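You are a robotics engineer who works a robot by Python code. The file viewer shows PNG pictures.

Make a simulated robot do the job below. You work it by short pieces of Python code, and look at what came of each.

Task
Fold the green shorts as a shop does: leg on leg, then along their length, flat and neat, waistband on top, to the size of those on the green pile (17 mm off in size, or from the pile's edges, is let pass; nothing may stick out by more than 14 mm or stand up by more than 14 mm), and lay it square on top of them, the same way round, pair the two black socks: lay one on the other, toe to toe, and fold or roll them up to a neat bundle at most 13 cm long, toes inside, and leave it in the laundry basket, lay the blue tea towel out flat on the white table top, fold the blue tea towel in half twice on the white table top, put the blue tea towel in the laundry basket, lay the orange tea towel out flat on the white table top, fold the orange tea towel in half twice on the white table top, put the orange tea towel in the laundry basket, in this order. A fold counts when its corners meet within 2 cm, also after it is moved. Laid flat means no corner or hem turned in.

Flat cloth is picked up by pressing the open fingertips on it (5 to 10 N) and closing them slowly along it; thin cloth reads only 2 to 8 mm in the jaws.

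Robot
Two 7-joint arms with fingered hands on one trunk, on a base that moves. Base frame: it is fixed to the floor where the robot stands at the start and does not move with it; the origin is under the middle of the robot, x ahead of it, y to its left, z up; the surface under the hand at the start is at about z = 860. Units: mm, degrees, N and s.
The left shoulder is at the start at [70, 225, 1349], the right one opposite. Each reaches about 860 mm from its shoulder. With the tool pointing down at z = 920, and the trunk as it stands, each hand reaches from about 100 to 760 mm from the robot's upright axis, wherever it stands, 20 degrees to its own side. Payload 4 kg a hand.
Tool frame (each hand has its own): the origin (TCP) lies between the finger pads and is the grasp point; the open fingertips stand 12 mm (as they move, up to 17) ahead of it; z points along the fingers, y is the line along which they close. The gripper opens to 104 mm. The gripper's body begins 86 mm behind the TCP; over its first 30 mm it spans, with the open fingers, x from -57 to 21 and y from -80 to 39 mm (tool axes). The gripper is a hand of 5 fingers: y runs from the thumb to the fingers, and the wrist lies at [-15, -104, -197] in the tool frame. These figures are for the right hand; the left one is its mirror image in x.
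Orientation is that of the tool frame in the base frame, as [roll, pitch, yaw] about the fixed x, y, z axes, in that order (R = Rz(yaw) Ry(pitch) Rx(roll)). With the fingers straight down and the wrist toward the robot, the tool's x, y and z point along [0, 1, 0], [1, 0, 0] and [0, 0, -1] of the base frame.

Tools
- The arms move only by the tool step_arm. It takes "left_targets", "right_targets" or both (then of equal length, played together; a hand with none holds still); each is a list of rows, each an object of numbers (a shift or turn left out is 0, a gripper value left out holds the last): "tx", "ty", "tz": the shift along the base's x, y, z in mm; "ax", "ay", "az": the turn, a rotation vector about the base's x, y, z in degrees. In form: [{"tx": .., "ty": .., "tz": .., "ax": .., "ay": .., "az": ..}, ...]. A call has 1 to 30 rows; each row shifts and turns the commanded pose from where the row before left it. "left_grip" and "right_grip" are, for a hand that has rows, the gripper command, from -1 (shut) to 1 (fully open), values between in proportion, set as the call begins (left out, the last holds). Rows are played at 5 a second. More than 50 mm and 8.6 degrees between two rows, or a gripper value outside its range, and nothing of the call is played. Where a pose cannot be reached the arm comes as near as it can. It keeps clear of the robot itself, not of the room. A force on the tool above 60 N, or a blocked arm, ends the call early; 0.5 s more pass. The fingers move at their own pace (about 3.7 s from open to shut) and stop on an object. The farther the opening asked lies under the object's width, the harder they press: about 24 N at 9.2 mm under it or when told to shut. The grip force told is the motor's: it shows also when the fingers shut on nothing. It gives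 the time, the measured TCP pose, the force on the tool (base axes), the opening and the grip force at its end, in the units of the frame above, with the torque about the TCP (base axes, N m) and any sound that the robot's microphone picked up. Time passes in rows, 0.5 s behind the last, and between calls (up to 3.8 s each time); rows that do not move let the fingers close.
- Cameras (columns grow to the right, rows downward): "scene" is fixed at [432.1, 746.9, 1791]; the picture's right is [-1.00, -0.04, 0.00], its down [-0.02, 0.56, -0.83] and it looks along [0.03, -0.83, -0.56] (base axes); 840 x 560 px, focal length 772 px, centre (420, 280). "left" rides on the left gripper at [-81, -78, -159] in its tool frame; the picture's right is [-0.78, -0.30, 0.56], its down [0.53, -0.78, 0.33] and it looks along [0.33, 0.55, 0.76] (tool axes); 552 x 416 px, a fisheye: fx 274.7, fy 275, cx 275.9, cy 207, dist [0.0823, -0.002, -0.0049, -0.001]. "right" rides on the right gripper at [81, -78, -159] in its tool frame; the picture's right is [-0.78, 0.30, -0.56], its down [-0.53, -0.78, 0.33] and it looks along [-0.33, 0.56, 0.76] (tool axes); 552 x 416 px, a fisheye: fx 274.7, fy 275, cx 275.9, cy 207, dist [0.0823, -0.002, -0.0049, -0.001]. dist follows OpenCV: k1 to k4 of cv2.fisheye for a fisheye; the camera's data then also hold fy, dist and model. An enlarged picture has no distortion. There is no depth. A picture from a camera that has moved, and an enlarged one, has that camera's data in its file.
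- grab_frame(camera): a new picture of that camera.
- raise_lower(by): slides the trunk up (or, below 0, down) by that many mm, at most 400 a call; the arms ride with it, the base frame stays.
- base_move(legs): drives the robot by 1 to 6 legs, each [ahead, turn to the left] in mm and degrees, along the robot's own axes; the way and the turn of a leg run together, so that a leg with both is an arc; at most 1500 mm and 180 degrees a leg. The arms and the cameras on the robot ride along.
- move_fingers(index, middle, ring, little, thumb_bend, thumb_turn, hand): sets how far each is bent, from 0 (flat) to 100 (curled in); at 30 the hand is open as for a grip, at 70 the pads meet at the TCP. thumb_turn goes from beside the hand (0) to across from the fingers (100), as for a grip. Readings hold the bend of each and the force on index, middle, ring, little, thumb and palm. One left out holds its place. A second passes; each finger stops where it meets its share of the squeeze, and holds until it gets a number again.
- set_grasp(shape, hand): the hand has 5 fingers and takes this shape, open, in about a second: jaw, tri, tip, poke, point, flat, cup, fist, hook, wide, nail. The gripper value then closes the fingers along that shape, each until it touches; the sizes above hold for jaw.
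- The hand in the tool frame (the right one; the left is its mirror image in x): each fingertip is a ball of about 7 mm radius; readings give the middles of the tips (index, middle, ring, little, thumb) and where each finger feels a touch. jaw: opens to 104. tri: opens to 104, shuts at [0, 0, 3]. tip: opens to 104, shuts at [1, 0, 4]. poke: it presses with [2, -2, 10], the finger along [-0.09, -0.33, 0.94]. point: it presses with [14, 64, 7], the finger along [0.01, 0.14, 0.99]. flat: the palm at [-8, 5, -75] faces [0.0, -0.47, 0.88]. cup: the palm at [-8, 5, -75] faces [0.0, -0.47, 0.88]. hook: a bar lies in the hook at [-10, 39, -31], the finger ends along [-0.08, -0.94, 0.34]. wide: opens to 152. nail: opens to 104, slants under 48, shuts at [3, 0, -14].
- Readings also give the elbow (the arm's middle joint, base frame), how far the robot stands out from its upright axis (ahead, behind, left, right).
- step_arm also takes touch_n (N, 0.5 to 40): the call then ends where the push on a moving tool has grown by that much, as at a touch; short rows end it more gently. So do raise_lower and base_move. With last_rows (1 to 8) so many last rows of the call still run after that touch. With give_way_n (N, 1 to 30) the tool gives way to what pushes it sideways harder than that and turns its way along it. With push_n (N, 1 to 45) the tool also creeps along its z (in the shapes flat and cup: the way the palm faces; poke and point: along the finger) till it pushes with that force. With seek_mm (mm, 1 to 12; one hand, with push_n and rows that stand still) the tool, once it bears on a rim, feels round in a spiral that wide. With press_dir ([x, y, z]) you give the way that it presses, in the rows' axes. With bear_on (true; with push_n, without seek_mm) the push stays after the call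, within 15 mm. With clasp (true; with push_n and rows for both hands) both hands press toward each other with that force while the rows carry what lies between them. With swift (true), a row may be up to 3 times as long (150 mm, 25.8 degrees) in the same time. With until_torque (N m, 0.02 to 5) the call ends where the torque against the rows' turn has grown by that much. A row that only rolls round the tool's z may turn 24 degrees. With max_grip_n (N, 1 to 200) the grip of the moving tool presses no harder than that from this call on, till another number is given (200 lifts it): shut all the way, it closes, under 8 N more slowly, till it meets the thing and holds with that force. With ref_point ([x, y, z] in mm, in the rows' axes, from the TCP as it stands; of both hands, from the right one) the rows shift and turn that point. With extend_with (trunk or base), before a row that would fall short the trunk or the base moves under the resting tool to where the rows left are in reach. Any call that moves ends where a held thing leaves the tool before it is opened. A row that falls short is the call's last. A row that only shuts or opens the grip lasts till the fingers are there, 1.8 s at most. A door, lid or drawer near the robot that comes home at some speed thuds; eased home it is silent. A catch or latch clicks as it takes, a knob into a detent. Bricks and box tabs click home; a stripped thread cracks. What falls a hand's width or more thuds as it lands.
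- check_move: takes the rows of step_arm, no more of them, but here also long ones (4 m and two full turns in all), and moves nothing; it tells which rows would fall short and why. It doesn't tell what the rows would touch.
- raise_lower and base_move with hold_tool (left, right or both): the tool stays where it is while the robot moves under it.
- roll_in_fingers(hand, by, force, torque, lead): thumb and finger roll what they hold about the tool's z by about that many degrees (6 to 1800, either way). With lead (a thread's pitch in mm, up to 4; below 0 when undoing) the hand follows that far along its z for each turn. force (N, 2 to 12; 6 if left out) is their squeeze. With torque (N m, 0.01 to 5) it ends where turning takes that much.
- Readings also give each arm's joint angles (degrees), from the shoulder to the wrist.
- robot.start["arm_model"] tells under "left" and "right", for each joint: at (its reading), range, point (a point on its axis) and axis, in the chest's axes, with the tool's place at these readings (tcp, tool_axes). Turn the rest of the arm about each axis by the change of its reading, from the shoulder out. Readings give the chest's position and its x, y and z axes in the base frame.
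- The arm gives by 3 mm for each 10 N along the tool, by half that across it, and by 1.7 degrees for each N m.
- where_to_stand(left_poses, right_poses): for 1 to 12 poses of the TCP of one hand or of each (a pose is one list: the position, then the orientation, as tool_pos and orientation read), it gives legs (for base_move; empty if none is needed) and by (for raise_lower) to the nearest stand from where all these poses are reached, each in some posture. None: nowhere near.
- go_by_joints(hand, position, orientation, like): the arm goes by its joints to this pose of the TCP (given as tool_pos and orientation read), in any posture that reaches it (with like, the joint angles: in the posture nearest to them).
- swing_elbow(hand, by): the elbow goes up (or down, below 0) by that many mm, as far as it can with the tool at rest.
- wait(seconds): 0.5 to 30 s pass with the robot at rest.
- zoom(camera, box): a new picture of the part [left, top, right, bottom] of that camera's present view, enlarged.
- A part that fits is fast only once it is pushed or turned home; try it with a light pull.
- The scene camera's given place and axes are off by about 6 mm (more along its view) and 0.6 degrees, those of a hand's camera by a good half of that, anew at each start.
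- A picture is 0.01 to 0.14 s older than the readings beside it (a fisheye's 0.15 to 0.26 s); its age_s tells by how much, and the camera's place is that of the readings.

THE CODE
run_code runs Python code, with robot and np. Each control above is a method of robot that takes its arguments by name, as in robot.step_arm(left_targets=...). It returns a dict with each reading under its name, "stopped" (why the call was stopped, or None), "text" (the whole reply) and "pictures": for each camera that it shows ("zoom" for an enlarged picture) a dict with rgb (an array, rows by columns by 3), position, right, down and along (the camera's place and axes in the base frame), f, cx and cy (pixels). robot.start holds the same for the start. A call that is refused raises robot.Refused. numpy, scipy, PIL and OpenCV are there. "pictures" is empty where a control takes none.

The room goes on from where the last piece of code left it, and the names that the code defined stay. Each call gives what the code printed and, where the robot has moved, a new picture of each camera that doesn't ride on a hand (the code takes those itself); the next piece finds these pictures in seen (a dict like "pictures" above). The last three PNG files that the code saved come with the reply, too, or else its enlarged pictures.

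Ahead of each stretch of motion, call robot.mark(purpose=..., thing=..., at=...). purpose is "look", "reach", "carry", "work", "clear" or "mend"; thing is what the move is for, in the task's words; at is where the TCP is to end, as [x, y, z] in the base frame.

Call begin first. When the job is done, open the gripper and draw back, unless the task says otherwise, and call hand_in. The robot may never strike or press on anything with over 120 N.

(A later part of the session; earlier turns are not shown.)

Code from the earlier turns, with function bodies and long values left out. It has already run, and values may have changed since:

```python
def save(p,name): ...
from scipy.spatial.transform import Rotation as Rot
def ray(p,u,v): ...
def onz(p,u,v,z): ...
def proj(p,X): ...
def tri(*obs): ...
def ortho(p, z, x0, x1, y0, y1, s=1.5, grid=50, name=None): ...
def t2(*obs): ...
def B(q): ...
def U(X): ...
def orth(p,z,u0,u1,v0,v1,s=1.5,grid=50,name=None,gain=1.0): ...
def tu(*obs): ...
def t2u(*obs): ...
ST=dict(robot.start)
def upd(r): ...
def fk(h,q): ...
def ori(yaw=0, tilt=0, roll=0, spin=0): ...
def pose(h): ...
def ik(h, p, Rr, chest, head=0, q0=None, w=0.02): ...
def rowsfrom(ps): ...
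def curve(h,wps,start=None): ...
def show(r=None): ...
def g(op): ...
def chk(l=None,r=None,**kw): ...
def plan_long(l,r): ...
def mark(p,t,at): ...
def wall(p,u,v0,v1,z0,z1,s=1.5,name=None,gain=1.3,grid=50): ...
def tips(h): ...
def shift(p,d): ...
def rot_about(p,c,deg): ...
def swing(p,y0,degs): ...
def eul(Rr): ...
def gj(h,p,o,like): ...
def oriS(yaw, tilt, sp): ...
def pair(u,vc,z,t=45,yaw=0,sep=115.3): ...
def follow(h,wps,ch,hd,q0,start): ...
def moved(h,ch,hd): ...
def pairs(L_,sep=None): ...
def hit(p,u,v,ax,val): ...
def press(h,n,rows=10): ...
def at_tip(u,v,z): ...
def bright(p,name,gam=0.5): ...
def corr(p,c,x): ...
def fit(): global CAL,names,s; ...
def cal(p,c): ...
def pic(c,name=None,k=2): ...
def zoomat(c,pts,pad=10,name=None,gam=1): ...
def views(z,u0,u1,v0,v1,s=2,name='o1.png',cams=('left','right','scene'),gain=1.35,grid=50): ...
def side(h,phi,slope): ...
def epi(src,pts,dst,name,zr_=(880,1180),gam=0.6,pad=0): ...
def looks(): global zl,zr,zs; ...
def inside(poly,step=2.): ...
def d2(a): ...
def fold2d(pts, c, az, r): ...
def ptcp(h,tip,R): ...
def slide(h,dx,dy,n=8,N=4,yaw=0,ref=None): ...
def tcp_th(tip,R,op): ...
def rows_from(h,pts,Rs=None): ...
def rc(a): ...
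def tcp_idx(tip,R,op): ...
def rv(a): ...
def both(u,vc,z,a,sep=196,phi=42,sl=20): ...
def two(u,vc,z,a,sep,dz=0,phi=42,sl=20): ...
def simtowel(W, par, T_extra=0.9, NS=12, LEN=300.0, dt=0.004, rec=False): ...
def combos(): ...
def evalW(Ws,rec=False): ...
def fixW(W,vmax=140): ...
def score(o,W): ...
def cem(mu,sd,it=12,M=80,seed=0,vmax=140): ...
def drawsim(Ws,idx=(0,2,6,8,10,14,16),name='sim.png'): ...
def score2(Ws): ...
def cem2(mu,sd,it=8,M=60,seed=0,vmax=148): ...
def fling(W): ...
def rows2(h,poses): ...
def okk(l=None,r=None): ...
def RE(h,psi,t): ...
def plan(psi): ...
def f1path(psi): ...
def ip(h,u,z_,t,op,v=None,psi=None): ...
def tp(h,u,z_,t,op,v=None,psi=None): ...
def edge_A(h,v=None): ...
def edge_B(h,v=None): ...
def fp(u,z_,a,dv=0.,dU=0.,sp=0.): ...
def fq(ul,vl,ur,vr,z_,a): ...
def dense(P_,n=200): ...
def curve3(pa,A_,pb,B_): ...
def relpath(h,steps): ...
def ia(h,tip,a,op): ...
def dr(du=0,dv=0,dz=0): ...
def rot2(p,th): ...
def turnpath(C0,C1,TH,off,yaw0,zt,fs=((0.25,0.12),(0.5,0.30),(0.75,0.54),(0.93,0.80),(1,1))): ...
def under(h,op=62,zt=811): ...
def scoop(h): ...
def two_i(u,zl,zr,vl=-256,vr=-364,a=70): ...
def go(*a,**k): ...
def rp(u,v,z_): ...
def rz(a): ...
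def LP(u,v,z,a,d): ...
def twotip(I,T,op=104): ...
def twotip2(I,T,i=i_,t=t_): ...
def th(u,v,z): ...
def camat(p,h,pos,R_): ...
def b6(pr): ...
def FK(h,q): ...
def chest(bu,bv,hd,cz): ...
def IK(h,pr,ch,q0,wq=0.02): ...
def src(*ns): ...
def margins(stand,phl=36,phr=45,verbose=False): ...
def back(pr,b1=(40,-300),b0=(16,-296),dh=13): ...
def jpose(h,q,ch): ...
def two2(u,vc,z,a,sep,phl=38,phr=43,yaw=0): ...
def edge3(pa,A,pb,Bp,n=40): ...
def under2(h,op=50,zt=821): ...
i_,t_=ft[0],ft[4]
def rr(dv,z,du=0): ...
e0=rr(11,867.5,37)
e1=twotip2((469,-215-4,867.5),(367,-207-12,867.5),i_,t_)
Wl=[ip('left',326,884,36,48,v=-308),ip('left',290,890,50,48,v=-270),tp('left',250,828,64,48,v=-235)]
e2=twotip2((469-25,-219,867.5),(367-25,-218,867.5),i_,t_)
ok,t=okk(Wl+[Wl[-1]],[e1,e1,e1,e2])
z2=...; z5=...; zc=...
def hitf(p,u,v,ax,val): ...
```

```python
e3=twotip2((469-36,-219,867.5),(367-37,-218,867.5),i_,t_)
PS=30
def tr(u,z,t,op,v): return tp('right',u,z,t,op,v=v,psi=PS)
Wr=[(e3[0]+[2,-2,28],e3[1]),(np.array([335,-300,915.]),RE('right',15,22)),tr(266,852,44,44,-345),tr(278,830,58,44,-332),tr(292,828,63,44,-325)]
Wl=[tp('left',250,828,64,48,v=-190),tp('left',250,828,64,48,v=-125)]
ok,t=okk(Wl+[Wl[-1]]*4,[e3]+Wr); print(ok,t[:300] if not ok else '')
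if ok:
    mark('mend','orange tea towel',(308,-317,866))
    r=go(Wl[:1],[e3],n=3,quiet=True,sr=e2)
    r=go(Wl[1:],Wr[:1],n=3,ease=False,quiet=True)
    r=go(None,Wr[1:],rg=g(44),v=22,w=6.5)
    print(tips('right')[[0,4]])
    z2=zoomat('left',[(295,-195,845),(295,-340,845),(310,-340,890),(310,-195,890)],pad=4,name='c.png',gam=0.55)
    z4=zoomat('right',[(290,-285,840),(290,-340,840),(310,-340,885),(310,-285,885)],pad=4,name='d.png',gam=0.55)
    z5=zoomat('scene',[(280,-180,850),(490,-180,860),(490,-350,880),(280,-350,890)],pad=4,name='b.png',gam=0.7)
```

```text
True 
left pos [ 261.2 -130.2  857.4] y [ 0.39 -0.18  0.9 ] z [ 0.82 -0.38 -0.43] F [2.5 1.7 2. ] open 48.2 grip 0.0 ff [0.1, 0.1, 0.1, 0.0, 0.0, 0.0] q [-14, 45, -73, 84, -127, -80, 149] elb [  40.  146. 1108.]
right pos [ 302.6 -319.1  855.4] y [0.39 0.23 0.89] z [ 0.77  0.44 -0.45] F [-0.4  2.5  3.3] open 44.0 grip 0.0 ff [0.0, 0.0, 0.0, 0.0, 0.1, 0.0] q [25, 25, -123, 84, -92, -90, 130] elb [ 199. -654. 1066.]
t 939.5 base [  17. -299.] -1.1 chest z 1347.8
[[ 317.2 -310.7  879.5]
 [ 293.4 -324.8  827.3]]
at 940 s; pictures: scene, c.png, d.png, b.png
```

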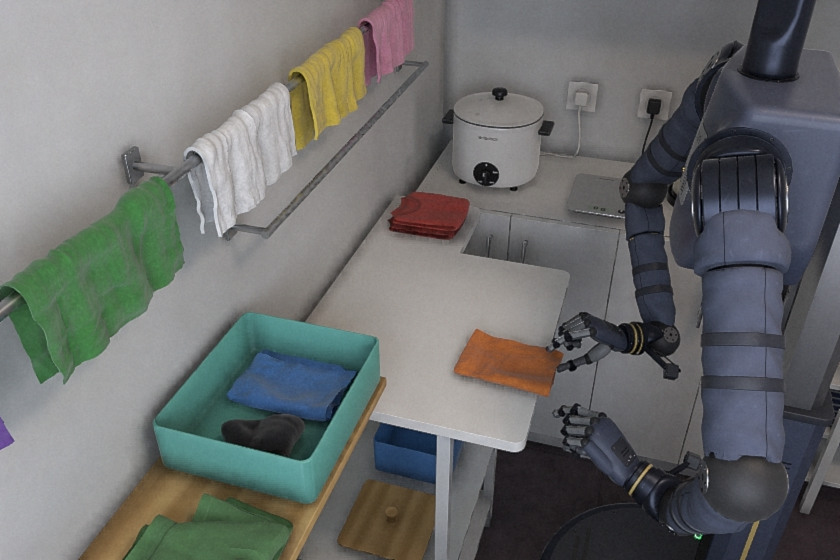

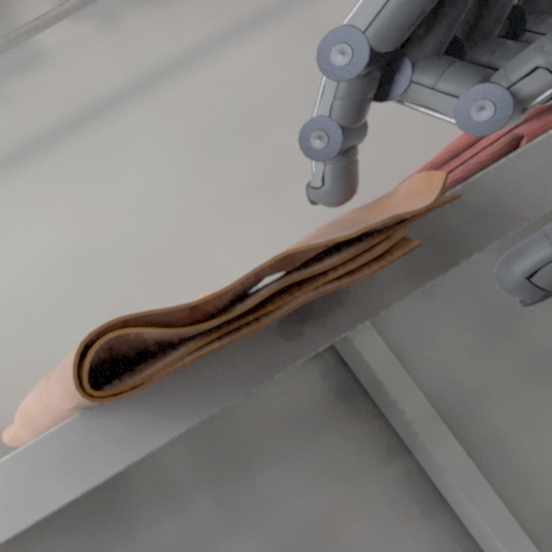

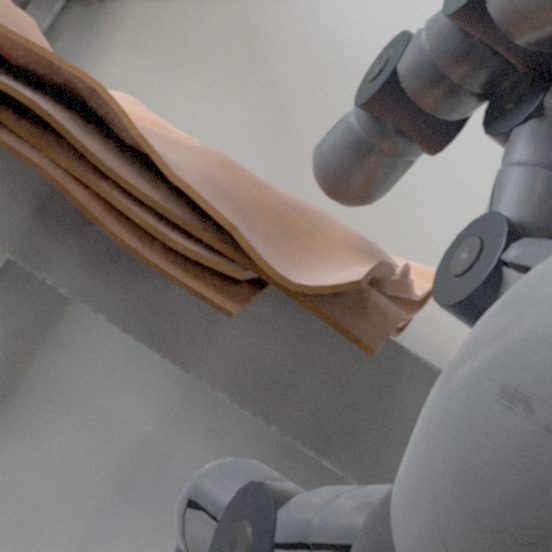

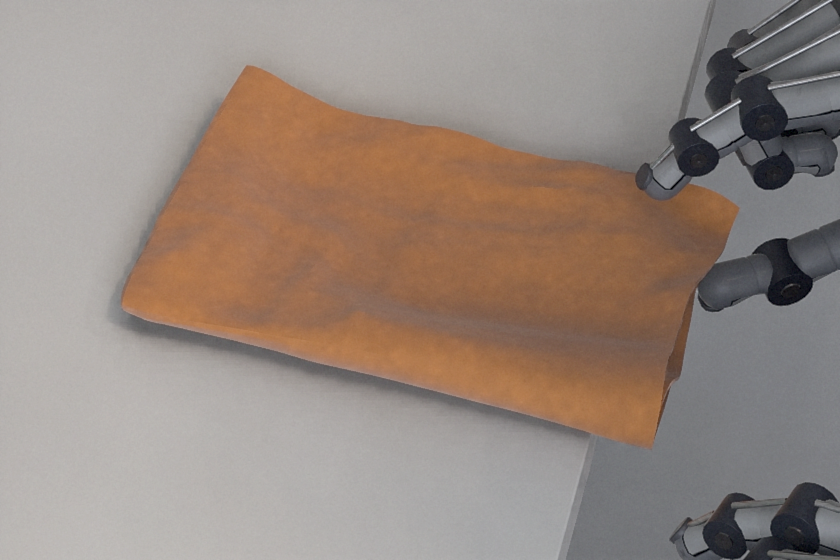

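```python
def four(zl,zr,d):
    o={}
    for n,(a,b) in d.items(): o[n],e=tu((zl,*a),(zr,*b)); print(n,o[n],e)
    ks=list(o); print({a[0:2]+'-'+b[0:2]:round(float(np.linalg.norm(o[a]-o[b])),1) for i,a in enumerate(ks) for b in ks[i+1:]}); return o
o=four(z2,z4,dict(top=((447,173),(381,262)),second=((461,196),(372,354)),third=((404,236),(246,279)),bottom=((421,242),(233,316))))
print('apex',hitf(z2,76,378,0,302))
```

```text
top [ 292.6 -325.8  865. ] [2.5, 2.5]
second [ 299.9 -330.8  855.5] [0.7, 0.7]
third [ 301.3 -309.5  854.5] [1.1, 1.1]
bottom [ 299.2 -311.1  849.8] [0.4, 0.4]
{'to-se': 13.0, 'to-th': 21.3, 'to-bo': 22.2, 'se-th': 21.4, 'se-bo': 20.5, 'th-bo': 5.4}
apex [ 302.  -201.9  867.5]
at 940 s; pictures: none, as the robot has not moved
```

```python
seq=[(300,828,-324,38),(306,831,-322.5,33),(308.5,837,-321.5,27),(308.5,842,-321.5,21),(308.5,847,-321.5,16),(308.5,851,-321.5,10),(308.5,854.5,-321.5,4),(308.5,857,-321.5,0)]
Pq=[tr(u,z,62.5,op,v) for u,z,v,op in seq]
r=upd(robot.step_arm(right_targets=rows2('right',Pq)+[dr()]*4,right_grip=-1,max_grip_n=12)); show(r)
print(tips('right')[[0,4]])
z2=zoomat('left',[(290,-270,845),(290,-345,845),(315,-345,890),(315,-270,890)],pad=4,name='c.png',gam=0.55)
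z4=zoomat('right',[(290,-285,840),(290,-340,840),(310,-340,885),(310,-285,885)],pad=4,name='d.png',gam=0.55)
```

```text
left pos [ 260.9 -130.3  857.5] y [ 0.39 -0.18  0.9 ] z [ 0.82 -0.38 -0.43] F [2.6 1.8 2. ] open 48.2 grip 0.1 ff [0.0, 0.0, 0.0, 0.0, 0.0, 0.1] q [-14, 45, -73, 84, -127, -80, 149] elb [  40.  146. 1108.]
right pos [ 309.9 -320.2  865.4] y [0.4  0.22 0.89] z [ 0.77  0.44 -0.46] F [-0.8  2.   6.3] open 0.0 grip 9.6 ff [0.1, 0.0, 0.1, 0.1, 0.3, 0.1] q [27, 26, -124, 87, -91, -90, 129] elb [ 207. -659. 1071.]
t 942.4 base [  17. -299.] -1.1 chest z 1347.5
[[ 316.5 -315.   870.5]
 [ 309.7 -319.2  857.4]]
at 943 s; pictures: scene, c.png, d.png
```

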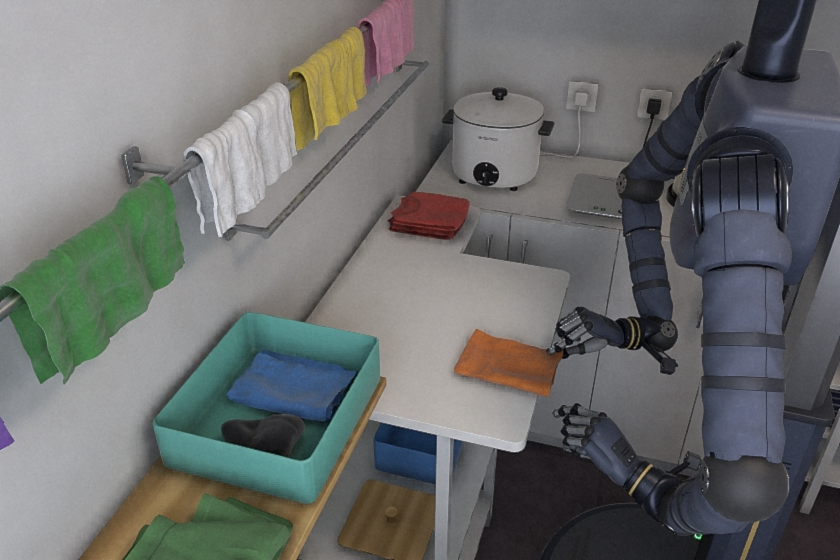

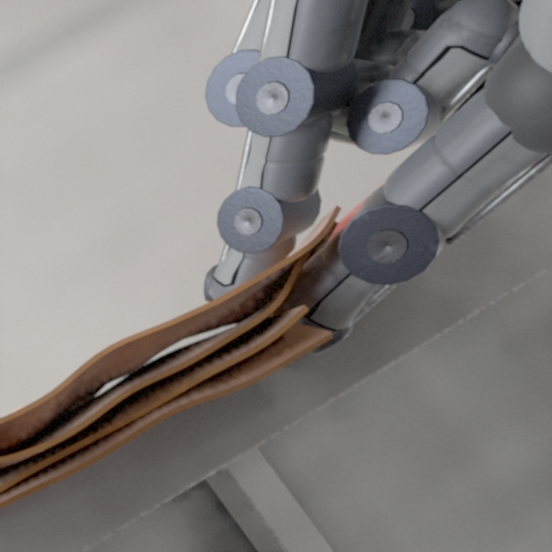

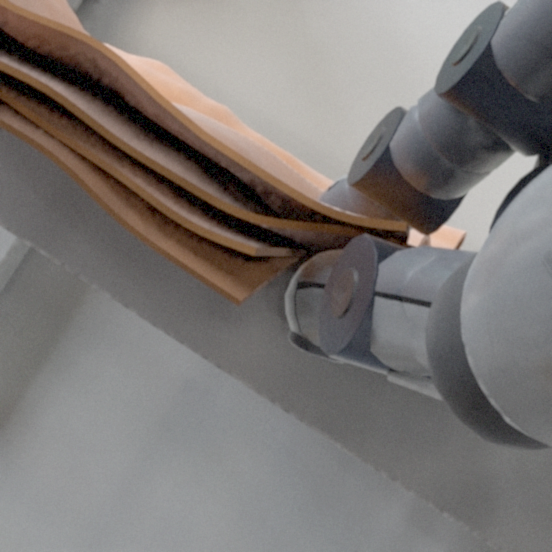

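```python
import inspect
print(pose('right'),pose('left'))
print(tips('right'))
```

```text
(array([ 309.85038693, -320.24318528,  865.4       ]), array([[-0.49545565,  0.39858789,  0.77178455],
       [ 0.86862622,  0.22377634,  0.44205501],
       [ 0.00349065,  0.88941095, -0.45709514]])) (array([ 260.91401101, -130.31319525,  857.5       ]), array([[ 0.41786644,  0.39332566,  0.81895212],
       [ 0.90850679, -0.18264064, -0.37584279],
       [ 0.00174533,  0.90107565, -0.43365842]]))
[[ 316.5 -315.   870.5]
 [ 272.8 -351.9  884.9]
 [ 273.3 -369.6  886.2]
 [ 274.9 -381.7  889.1]
 [ 309.7 -319.2  857.4]]
at 943 s; pictures: none, as the robot has not moved
```

```python
zl=zoomat('left',[[290,-190,850],[290,-360,850],[480,-190,900],[480,-360,900]],pad=15,name='a.png')
zs=zoomat('scene',[[270,-170,850],[270,-400,850],[500,-170,900],[500,-400,900]],pad=5,name='b.png')
pr=pic('right','c.png')
show()
```

```text
left pos [ 260.9 -130.3  857.5] y [ 0.39 -0.18  0.9 ] z [ 0.82 -0.38 -0.43] F [2.6 1.8 2. ] open 48.2 grip 0.1 ff [0.0, 0.0, 0.0, 0.0, 0.0, 0.1] q [-14, 45, -73, 84, -127, -80, 149] elb [  40.  146. 1108.]
right pos [ 309.9 -320.2  865.4] y [0.4  0.22 0.89] z [ 0.77  0.44 -0.46] F [-0.8  2.   6.3] open 0.0 grip 9.6 ff [0.1, 0.0, 0.1, 0.1, 0.3, 0.1] q [27, 26, -124, 87, -91, -90, 129] elb [ 207. -659. 1071.]
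t 942.4 base [  17. -299.] -1.1 chest z 1347.5
at 943 s; pictures: a.png, b.png, c.png
```

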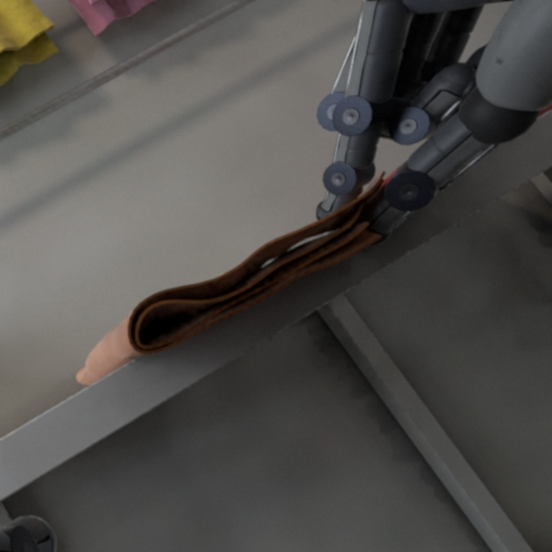

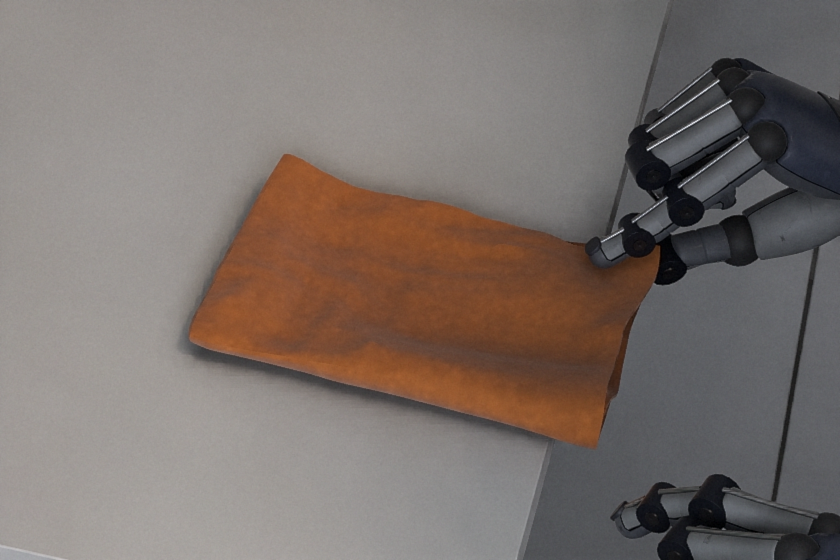

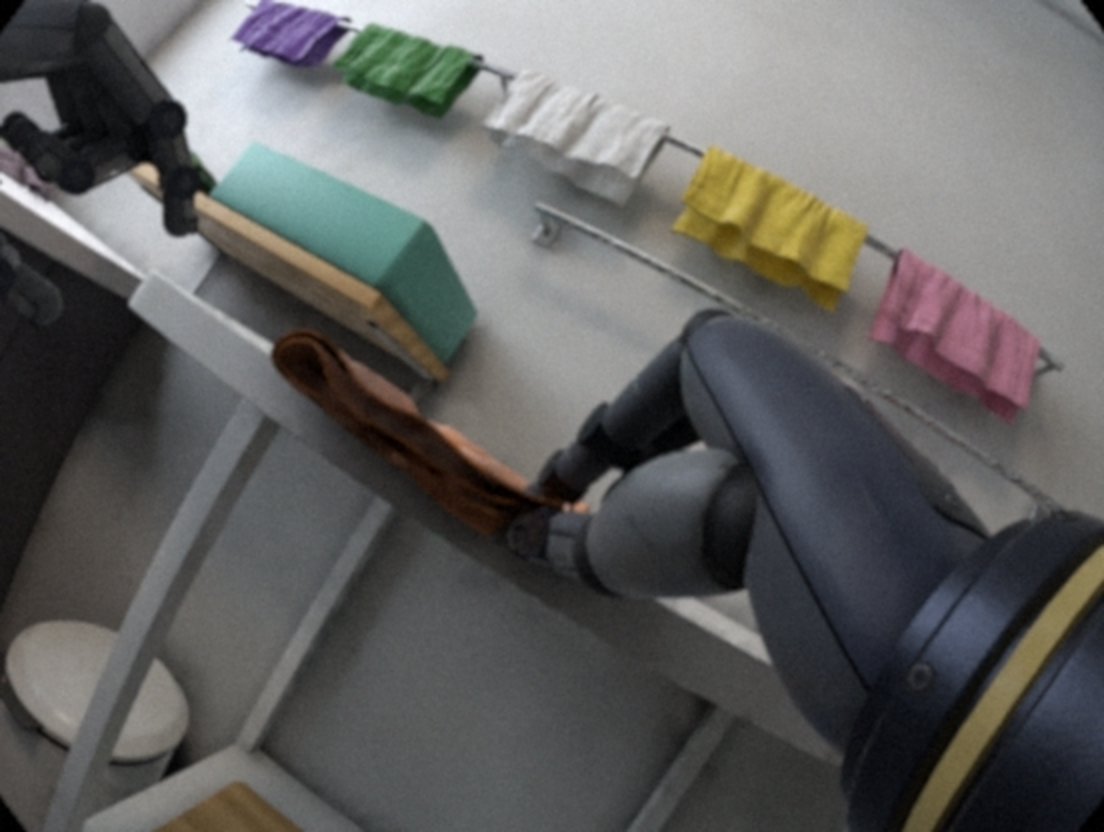

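```python
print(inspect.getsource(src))
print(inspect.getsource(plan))
zl=zoomat('left',[[290,-280,845],[290,-345,845],[330,-280,885],[330,-345,885]],pad=8,name='a.png',gam=.6)
zr=zoomat('right',[[290,-280,845],[290,-345,845],[330,-280,885],[330,-345,885]],pad=8,name='c.png',gam=.6)
```

```text
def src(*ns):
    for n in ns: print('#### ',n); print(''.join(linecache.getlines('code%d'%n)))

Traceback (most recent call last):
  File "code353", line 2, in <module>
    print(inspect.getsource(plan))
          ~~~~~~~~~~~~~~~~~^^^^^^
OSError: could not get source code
at 943 s; pictures: none, as the robot has not moved
```

```python
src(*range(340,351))
zl=zoomat('left',[[290,-280,845],[290,-345,845],[330,-280,885],[330,-345,885]],pad=8,name='a.png',gam=.6)
zr=zoomat('right',[[290,-280,845],[290,-345,845],[330,-280,885],[330,-345,885]],pad=8,name='c.png',gam=.6)
```

```text
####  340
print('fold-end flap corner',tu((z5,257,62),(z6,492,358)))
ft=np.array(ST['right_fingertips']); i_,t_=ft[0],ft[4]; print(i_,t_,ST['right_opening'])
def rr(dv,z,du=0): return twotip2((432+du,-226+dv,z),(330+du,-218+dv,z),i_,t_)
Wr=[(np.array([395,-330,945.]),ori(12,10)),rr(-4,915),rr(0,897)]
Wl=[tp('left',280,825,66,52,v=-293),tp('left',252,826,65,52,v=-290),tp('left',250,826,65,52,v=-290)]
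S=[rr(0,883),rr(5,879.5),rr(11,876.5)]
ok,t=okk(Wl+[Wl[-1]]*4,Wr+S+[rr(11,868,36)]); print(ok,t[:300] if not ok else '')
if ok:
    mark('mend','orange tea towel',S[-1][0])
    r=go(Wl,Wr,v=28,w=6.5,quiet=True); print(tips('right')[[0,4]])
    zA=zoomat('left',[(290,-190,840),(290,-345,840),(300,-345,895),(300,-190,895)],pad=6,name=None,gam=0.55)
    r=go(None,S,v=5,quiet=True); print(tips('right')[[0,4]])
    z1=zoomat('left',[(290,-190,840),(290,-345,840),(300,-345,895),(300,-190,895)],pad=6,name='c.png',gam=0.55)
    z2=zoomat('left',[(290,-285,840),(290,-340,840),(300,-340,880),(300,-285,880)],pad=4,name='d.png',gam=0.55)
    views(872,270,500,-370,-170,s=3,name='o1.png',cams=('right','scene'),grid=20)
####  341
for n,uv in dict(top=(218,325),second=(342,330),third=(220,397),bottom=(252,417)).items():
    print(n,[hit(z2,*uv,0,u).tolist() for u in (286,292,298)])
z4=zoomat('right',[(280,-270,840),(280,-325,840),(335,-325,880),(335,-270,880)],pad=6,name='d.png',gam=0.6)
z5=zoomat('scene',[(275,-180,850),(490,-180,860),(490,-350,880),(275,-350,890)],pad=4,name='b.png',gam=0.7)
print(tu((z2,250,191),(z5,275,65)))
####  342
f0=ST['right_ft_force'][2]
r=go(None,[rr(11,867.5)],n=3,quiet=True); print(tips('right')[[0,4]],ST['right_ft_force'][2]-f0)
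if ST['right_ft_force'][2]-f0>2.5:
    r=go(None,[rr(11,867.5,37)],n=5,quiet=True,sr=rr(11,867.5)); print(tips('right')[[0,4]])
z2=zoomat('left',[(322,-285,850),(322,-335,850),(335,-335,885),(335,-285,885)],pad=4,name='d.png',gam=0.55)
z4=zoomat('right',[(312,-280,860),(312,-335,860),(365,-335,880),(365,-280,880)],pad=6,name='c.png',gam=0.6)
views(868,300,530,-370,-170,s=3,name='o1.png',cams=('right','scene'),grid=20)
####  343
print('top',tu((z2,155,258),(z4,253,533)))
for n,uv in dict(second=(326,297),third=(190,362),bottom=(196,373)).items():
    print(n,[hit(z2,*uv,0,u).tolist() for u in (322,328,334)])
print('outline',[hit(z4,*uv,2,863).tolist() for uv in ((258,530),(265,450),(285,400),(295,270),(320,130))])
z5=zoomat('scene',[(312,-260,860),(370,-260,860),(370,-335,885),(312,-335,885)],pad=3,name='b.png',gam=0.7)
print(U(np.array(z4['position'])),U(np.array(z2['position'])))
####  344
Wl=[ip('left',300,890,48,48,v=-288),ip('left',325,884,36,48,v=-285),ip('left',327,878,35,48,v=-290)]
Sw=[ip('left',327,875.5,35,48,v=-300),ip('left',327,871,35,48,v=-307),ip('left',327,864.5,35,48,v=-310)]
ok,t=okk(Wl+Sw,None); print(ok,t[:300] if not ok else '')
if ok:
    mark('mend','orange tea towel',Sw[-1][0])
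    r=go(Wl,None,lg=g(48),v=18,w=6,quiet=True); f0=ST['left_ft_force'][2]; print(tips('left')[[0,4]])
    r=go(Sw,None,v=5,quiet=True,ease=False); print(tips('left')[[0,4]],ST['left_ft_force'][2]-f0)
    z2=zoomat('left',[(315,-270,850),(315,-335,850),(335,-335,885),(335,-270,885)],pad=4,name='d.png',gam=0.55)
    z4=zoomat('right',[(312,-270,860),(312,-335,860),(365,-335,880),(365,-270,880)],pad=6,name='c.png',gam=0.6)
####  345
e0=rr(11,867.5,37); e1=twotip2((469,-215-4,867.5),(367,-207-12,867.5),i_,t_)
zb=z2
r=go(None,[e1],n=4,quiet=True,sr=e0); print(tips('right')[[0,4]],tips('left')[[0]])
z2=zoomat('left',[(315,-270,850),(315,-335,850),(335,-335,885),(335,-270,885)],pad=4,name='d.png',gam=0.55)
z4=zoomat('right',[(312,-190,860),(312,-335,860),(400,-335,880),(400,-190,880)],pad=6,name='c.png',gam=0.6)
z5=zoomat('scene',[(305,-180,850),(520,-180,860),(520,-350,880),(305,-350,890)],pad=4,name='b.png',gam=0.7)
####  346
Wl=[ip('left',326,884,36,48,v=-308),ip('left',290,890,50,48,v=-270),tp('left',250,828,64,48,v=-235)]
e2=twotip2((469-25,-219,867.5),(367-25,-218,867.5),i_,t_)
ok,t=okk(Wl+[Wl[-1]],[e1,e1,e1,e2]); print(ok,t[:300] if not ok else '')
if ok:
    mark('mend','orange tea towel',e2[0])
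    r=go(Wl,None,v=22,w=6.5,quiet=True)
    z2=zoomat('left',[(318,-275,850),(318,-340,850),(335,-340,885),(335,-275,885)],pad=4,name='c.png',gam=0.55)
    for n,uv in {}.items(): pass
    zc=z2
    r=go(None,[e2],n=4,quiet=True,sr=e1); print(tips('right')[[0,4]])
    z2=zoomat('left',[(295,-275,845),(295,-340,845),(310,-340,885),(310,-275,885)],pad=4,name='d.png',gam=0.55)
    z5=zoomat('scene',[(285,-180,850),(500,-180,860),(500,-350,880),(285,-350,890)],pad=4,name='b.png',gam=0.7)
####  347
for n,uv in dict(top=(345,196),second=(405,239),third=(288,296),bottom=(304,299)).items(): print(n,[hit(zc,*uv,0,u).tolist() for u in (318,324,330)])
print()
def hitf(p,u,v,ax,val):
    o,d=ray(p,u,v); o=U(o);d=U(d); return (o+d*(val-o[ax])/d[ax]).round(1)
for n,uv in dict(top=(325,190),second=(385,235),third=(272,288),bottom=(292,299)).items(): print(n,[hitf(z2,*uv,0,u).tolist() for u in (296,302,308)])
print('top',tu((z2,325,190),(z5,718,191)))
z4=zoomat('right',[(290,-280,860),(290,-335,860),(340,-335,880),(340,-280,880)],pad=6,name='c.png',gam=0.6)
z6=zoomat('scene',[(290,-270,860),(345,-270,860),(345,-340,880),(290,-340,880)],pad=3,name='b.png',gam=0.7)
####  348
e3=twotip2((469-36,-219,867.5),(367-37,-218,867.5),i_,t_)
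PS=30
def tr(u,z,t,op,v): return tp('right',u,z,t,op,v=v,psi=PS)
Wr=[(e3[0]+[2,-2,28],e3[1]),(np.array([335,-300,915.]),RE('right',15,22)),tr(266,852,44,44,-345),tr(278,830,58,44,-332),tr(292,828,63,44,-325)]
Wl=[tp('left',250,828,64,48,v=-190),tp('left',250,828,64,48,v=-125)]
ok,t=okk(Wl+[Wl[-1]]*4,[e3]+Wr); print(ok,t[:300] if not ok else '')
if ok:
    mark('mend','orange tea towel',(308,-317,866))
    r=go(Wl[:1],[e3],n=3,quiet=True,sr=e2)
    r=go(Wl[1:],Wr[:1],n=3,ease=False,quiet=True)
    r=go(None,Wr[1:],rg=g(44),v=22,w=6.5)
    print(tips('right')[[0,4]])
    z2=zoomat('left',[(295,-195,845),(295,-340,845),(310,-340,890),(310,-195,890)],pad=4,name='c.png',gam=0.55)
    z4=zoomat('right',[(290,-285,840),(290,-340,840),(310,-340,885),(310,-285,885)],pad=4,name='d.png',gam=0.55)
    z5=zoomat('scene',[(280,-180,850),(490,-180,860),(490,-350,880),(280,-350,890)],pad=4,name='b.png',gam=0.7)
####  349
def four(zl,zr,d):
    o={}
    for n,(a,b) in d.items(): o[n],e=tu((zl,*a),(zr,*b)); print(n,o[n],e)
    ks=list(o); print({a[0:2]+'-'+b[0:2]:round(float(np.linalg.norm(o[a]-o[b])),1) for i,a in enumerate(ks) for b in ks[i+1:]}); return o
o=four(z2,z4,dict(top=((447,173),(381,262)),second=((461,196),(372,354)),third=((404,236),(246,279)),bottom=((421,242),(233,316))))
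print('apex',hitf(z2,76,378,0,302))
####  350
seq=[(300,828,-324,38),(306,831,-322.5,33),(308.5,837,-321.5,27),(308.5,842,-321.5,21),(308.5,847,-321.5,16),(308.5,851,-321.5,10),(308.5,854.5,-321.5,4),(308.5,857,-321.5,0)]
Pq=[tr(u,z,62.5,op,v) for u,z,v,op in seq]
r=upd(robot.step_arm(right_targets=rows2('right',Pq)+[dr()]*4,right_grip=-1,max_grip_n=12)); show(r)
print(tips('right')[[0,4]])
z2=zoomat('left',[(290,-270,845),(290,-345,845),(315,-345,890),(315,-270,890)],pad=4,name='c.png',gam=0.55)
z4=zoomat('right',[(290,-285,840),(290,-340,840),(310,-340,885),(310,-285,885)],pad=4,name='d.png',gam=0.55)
at 943 s; pictures: a.png, c.png
```

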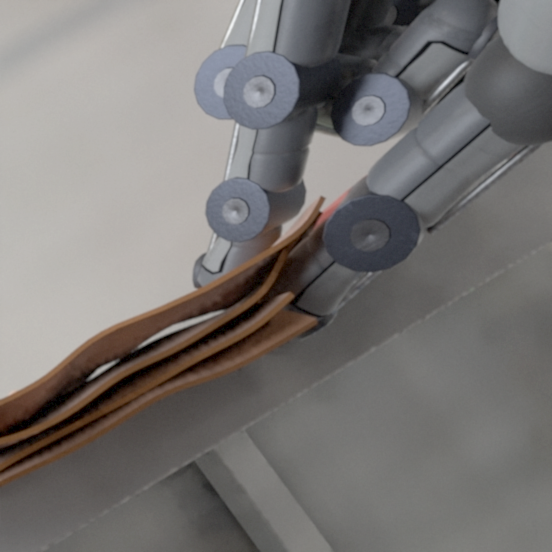

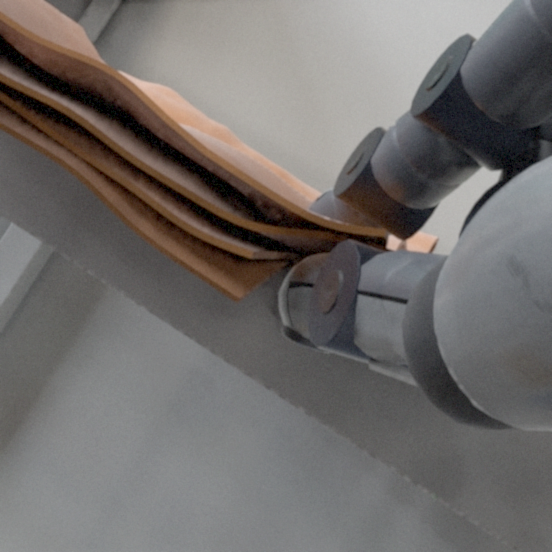

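```python
Rp=RE('right',30,62.5)
def rx(a): return Rot.from_euler('x',a,degrees=True).as_matrix()
def FP(u,v,z,th): return (np.array([u,v,z],float),rx(-th)@Rp)
Up=[FP(310,-319.5,875,2),FP(311,-314,889,7),FP(314,-297,920,17),FP(317,-272,943,26),FP(319,-248,951,30)]
Dn=[FP(316,-266,927,20),FP(313,-286,902,9),FP(311,-301,883,1),FP(310,-305,877,0)]
ok,t=okk(None,Up+Dn); print(ok,t[:400] if not ok else '')
if ok:
    mark('mend','orange tea towel',Dn[-1][0])
    r=go(None,Up,v=14,w=5)
    print(tips('right')[[0,4]])
    zl=zoomat('left',[[290,-170,850],[290,-340,850],[320,-170,970],[320,-340,970]],pad=8,name='a.png',gam=.7)
    zs=zoomat('scene',[[270,-170,850],[270,-400,850],[500,-170,960],[500,-400,960]],pad=5,name='b.png',gam=.8)
    zr=zoomat('right',[[290,-170,850],[290,-340,850],[480,-170,970],[480,-340,970]],pad=8,name='c.png',gam=.7)
```

```text
True 
left pos [ 261.4 -130.4  857.5] y [ 0.39 -0.18  0.9 ] z [ 0.82 -0.38 -0.43] F [2.9 2.2 2.8] open 48.2 grip 0.1 ff [0.0, 0.1, 0.1, 0.0, 0.0, 0.1] q [-14, 45, -73, 84, -127, -80, 149] elb [  40.  146. 1108.]
right pos [ 318.9 -248.1  949.8] y [0.4  0.65 0.65] z [ 0.76  0.15 -0.63] F [-0.9  2.   2.2] open 0.0 grip 10.4 ff [0.0, 0.0, 0.0, 0.0, 0.0, 0.0] q [34, 22, -118, 115, -65, -81, 73] elb [ 244. -638. 1082.]
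t 945.1 base [  17. -299.] -1.1 chest z 1347.8
[[ 322.1 -239.7  948.1]
 [ 318.9 -251.5  942.4]]
at 946 s; pictures: scene, a.png, b.png, c.png
```

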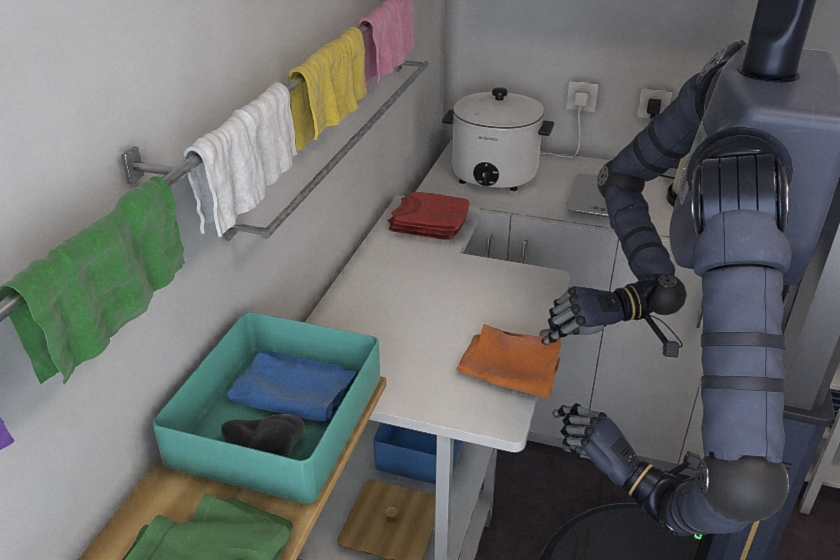

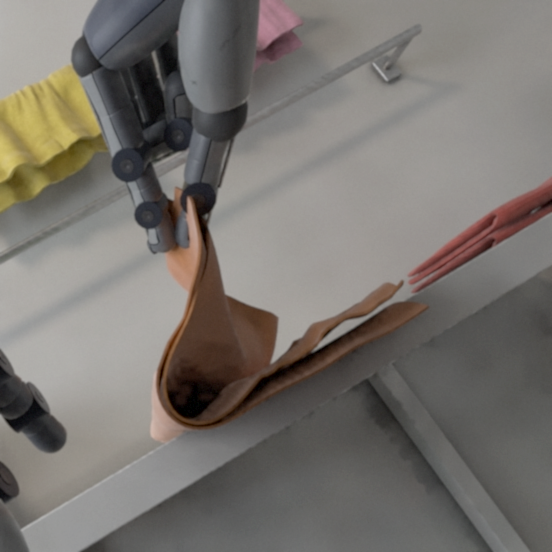

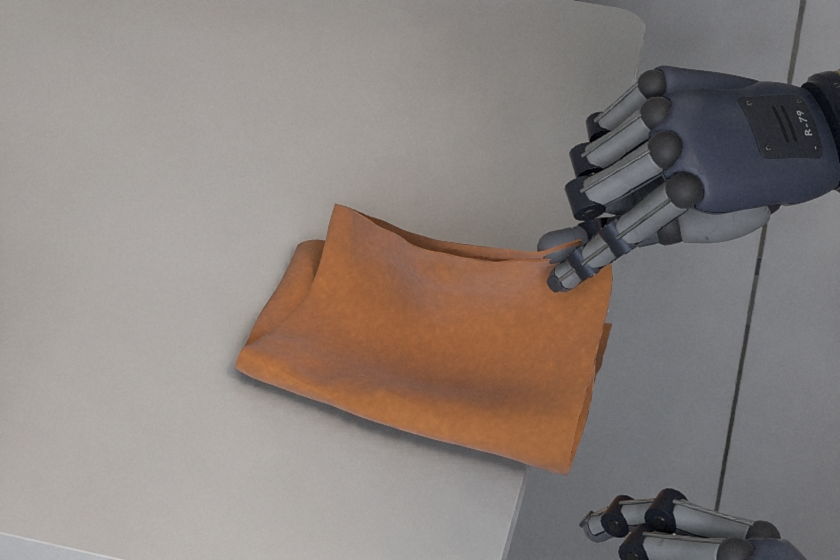

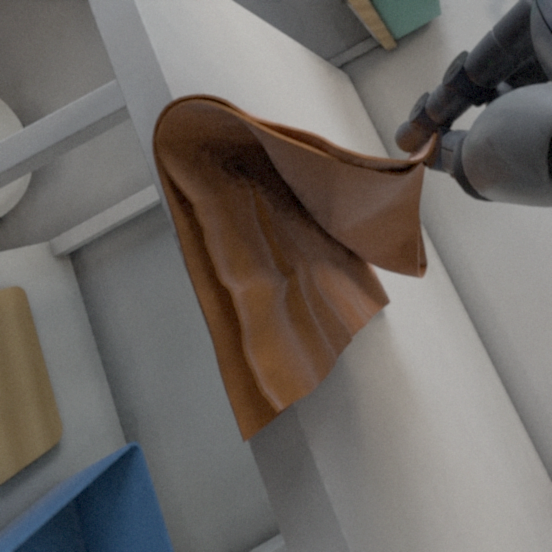

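```python
print('third',tu((zl,403,282),(zr,277,409)))
print('bottom',tu((zl,428,306),(zr,245,440)))
print('base fold-end',tu((zs,302,241),(zr,389,303)))
print('flap fold-end',tu((zs,336,205),(zr,424,274),(zl,278,317)))
print('apex fold-end',hitf(zs,236,368,2,870), 'apex hem',tu((zs,567,473),(zr,190,97)))
z1=zoomat('left',[[295,-270,845],[295,-330,845],[320,-270,885],[320,-330,885]],pad=6,name='a.png',gam=.7)
z2=zoomat('right',[[295,-200,850],[295,-330,850],[470,-200,870],[470,-330,870]],pad=4,name='c.png',gam=.6)
```

```text
third (array([ 297.8, -308.9,  865.6]), [0.8, 0.8])
bottom (array([ 299.2, -312.7,  850.8]), [0.6, 0.6])
base fold-end (array([ 465.9, -329.6,  866.8]), [0.2, 0.2])
flap fold-end (array([ 446.7, -325.7,  898.7]), [1.1, 5.6, 6.1])
apex fold-end [ 471.2 -214.4  870. ] apex hem (array([ 300.4, -188.8,  873.8]), [3.6, 3.6])
at 946 s; pictures: a.png, c.png
```

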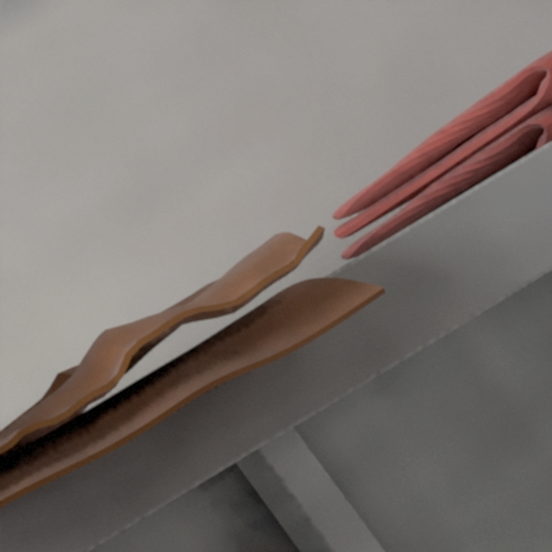

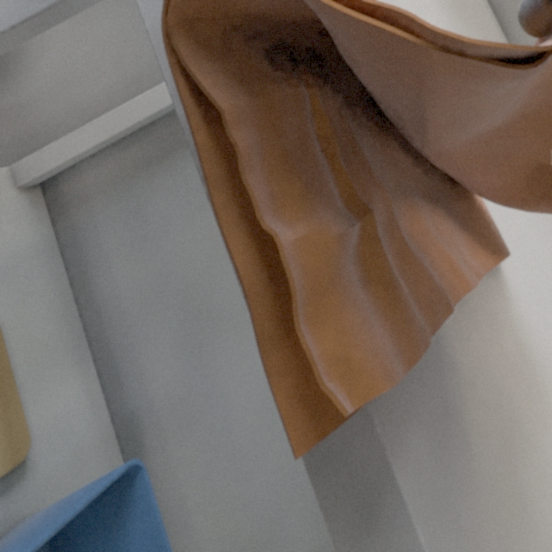

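```python
Dn=[FP(317,-263,931,21),FP(315,-282,906,10),FP(313,-297,887,2),FP(312,-302,879,0)]
mark('mend','orange tea towel',Dn[-1][0])
r=go(None,Dn,v=11,w=5)
print(tips('right')[[0,4]])
zl=zoomat('left',[[290,-175,845],[290,-335,845],[320,-175,905],[320,-335,905]],pad=6,name='a.png',gam=.65)
zs=zoomat('scene',[[280,-170,850],[280,-360,850],[490,-170,900],[490,-360,900]],pad=5,name='b.png',gam=.8)
zr=zoomat('right',[[290,-175,845],[290,-335,845],[320,-175,905],[320,-335,905]],pad=6,name='c.png',gam=.6)
```

```text
left pos [ 261.2 -130.3  857.5] y [ 0.39 -0.18  0.9 ] z [ 0.82 -0.38 -0.43] F [3.1 2.1 2.6] open 48.2 grip 0.1 ff [0.1, 0.0, 0.1, 0.0, 0.0, 0.1] q [-14, 45, -73, 84, -127, -80, 149] elb [  41.  145. 1109.]
right pos [ 311.9 -301.8  879.3] y [0.4  0.23 0.89] z [ 0.77  0.45 -0.46] F [-0.2  3.5  2.9] open 0.0 grip 12.2 ff [0.0, 0.1, 0.1, 0.1, 0.0, 0.1] q [27, 25, -122, 89, -91, -88, 126] elb [ 208. -654. 1071.]
t 948.7 base [  17. -299.] -1.1 chest z 1348.4
[[ 310.1 -300.   876.9]
 [ 318.7 -311.2  878.2]]
at 949 s; pictures: scene, a.png, b.png, c.png
```

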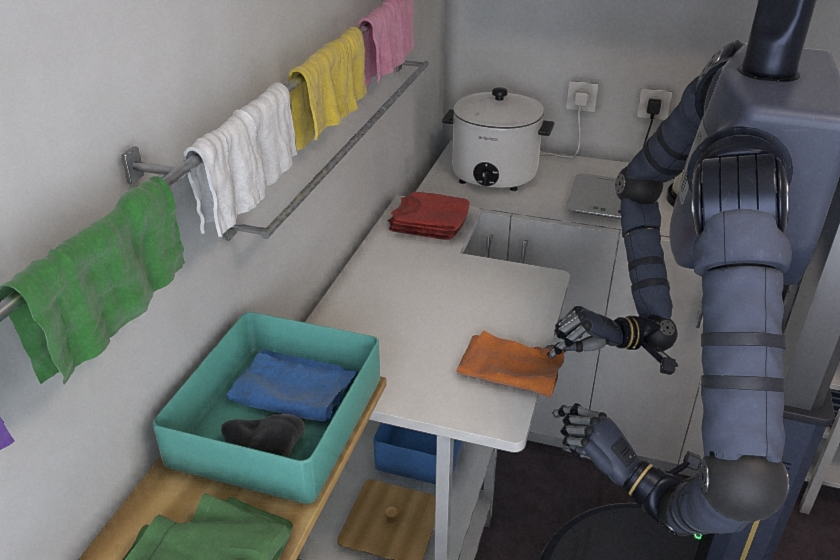

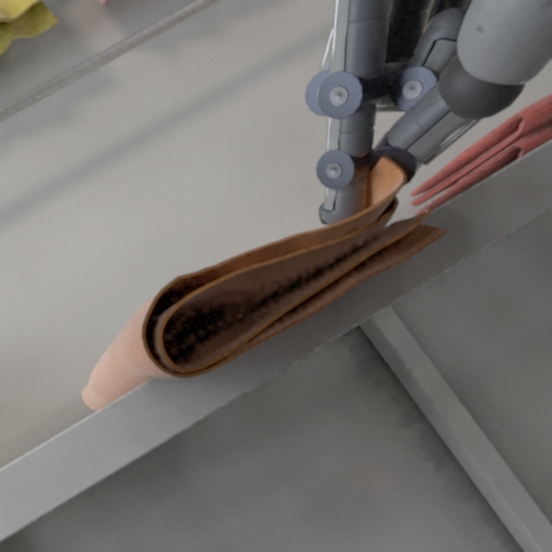

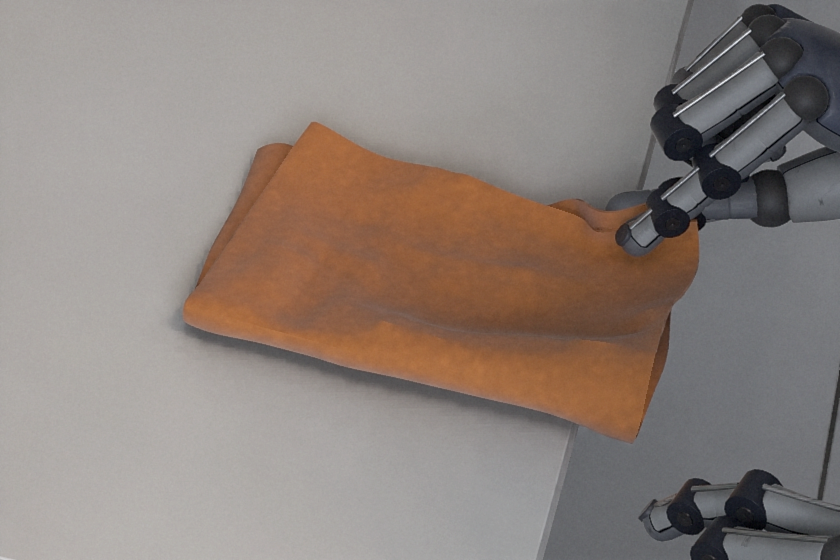

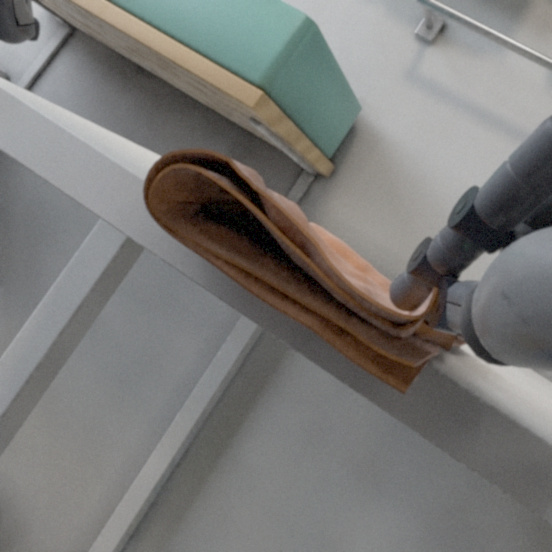

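```python
z1=zoomat('left',[[285,-275,845],[285,-330,845],[320,-275,900],[320,-330,900]],pad=4,name='a.png',gam=.6)
z2=zoomat('right',[[285,-275,845],[285,-330,845],[325,-275,900],[325,-330,900]],pad=4,name='c.png',gam=.6)
for z in (875,880,885,890,895): print('flap fold-end',hitf(zs,315,122,2,z))
print('base fe',hitf(zs,262,146,2,867))
print(ST['right_fingertips'],ST.get('right_finger bends'))
print([k for k in ST if 'right' in k])
views(875,270,500,-370,-170,s=3,name='o1.png',cams=('scene',),grid=20)
```

```text
flap fold-end [ 449.9 -338.   875. ]
flap fold-end [ 448.6 -331.6  880. ]
flap fold-end [ 447.3 -325.1  885. ]
flap fold-end [ 446.  -318.7  890. ]
flap fold-end [ 444.7 -312.3  895. ]
base fe [ 468.7 -326.1  867. ]
[[2.5, -2.4, 0.5], [-8.5, -3.1, -59.8], [-25.2, -3.8, -65.8], [-37.2, -4.6, -69.8], [-11.5, -0.4, 1.5]] None
['right_tool_pos', 'right_orientation', 'right_ft_force', 'right_wrist_torque', 'right_opening', 'right_grasp_force', 'right_shape', 'right_bend', 'right_finger forces', 'right_fingertips', 'right_joint angles', 'right_elbow', "right joints allow a turn about the tool's z of", 'right_mean force', 'right_touch', 'stopped in row 7 (right hand)', 'stopped in row 3 (right hand)']
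at 949 s; pictures: a.png, c.png, o1.png
```

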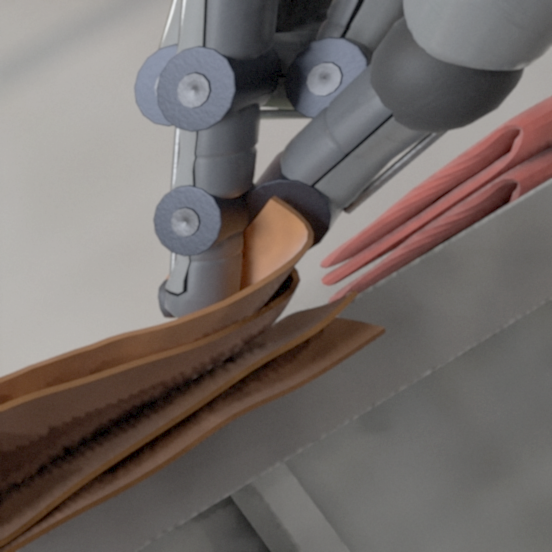

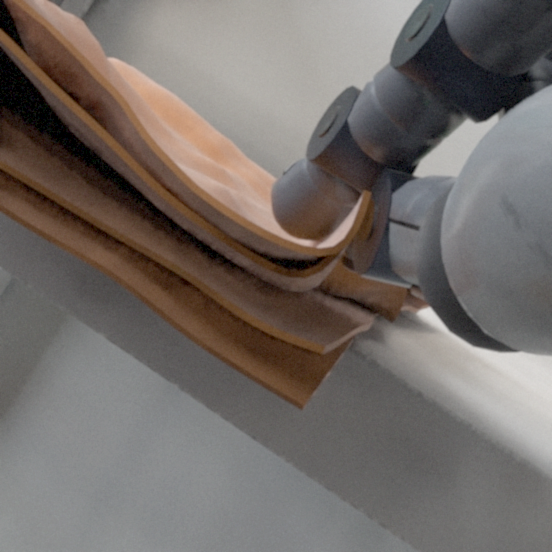

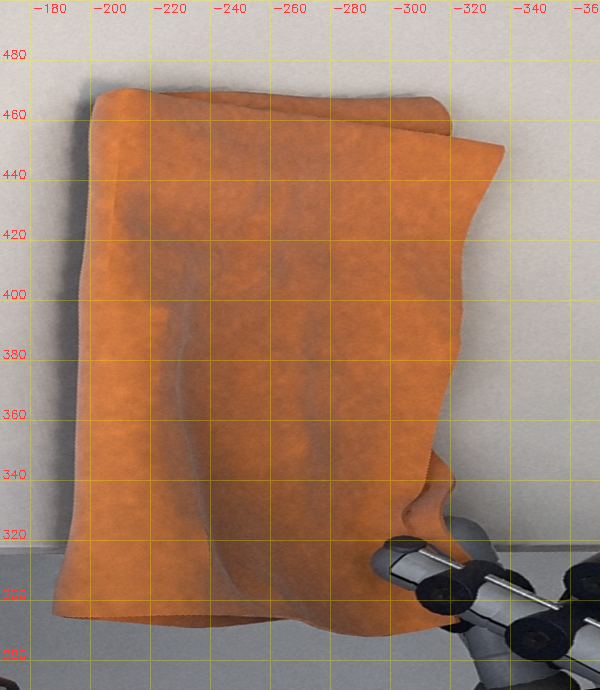

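```python
o=four(z1,z2,dict(top=((275,197),(367,192)),second=((296,272),(338,262)),third=((355,293),(325,352)),bottom=((384,329),(303,408))))
print(tu((z1,311,238),(z2,335,250)))
z5=zoomat('scene',[(285,-270,860),(360,-270,860),(360,-340,890),(285,-340,890)],pad=3,name='b.png',gam=0.7)
z6=zoomat('scene',[(420,-270,860),(485,-270,860),(485,-345,890),(420,-345,890)],pad=3,name='d.png',gam=0.7)
z7=zoomat('right',[(420,-290,860),(485,-290,860),(485,-345,890),(420,-345,890)],pad=8,name='c.png',gam=0.7)
```

```text
top [ 291.7 -309.4  882.7] [0.5, 0.5]
second [ 301.5 -310.5  869.7] [1.6, 1.6]
third [ 298.6 -315.9  858.6] [0.3, 0.3]
bottom [ 300.1 -317.2  849.6] [0.2, 0.2]
{'to-se': 16.3, 'to-th': 25.9, 'to-bo': 35.0, 'se-th': 12.7, 'se-bo': 21.2, 'th-bo': 9.2}
(array([ 291.4, -309.8,  872.5]), [0.8, 0.8])
at 949 s; pictures: b.png, d.png, c.png
```

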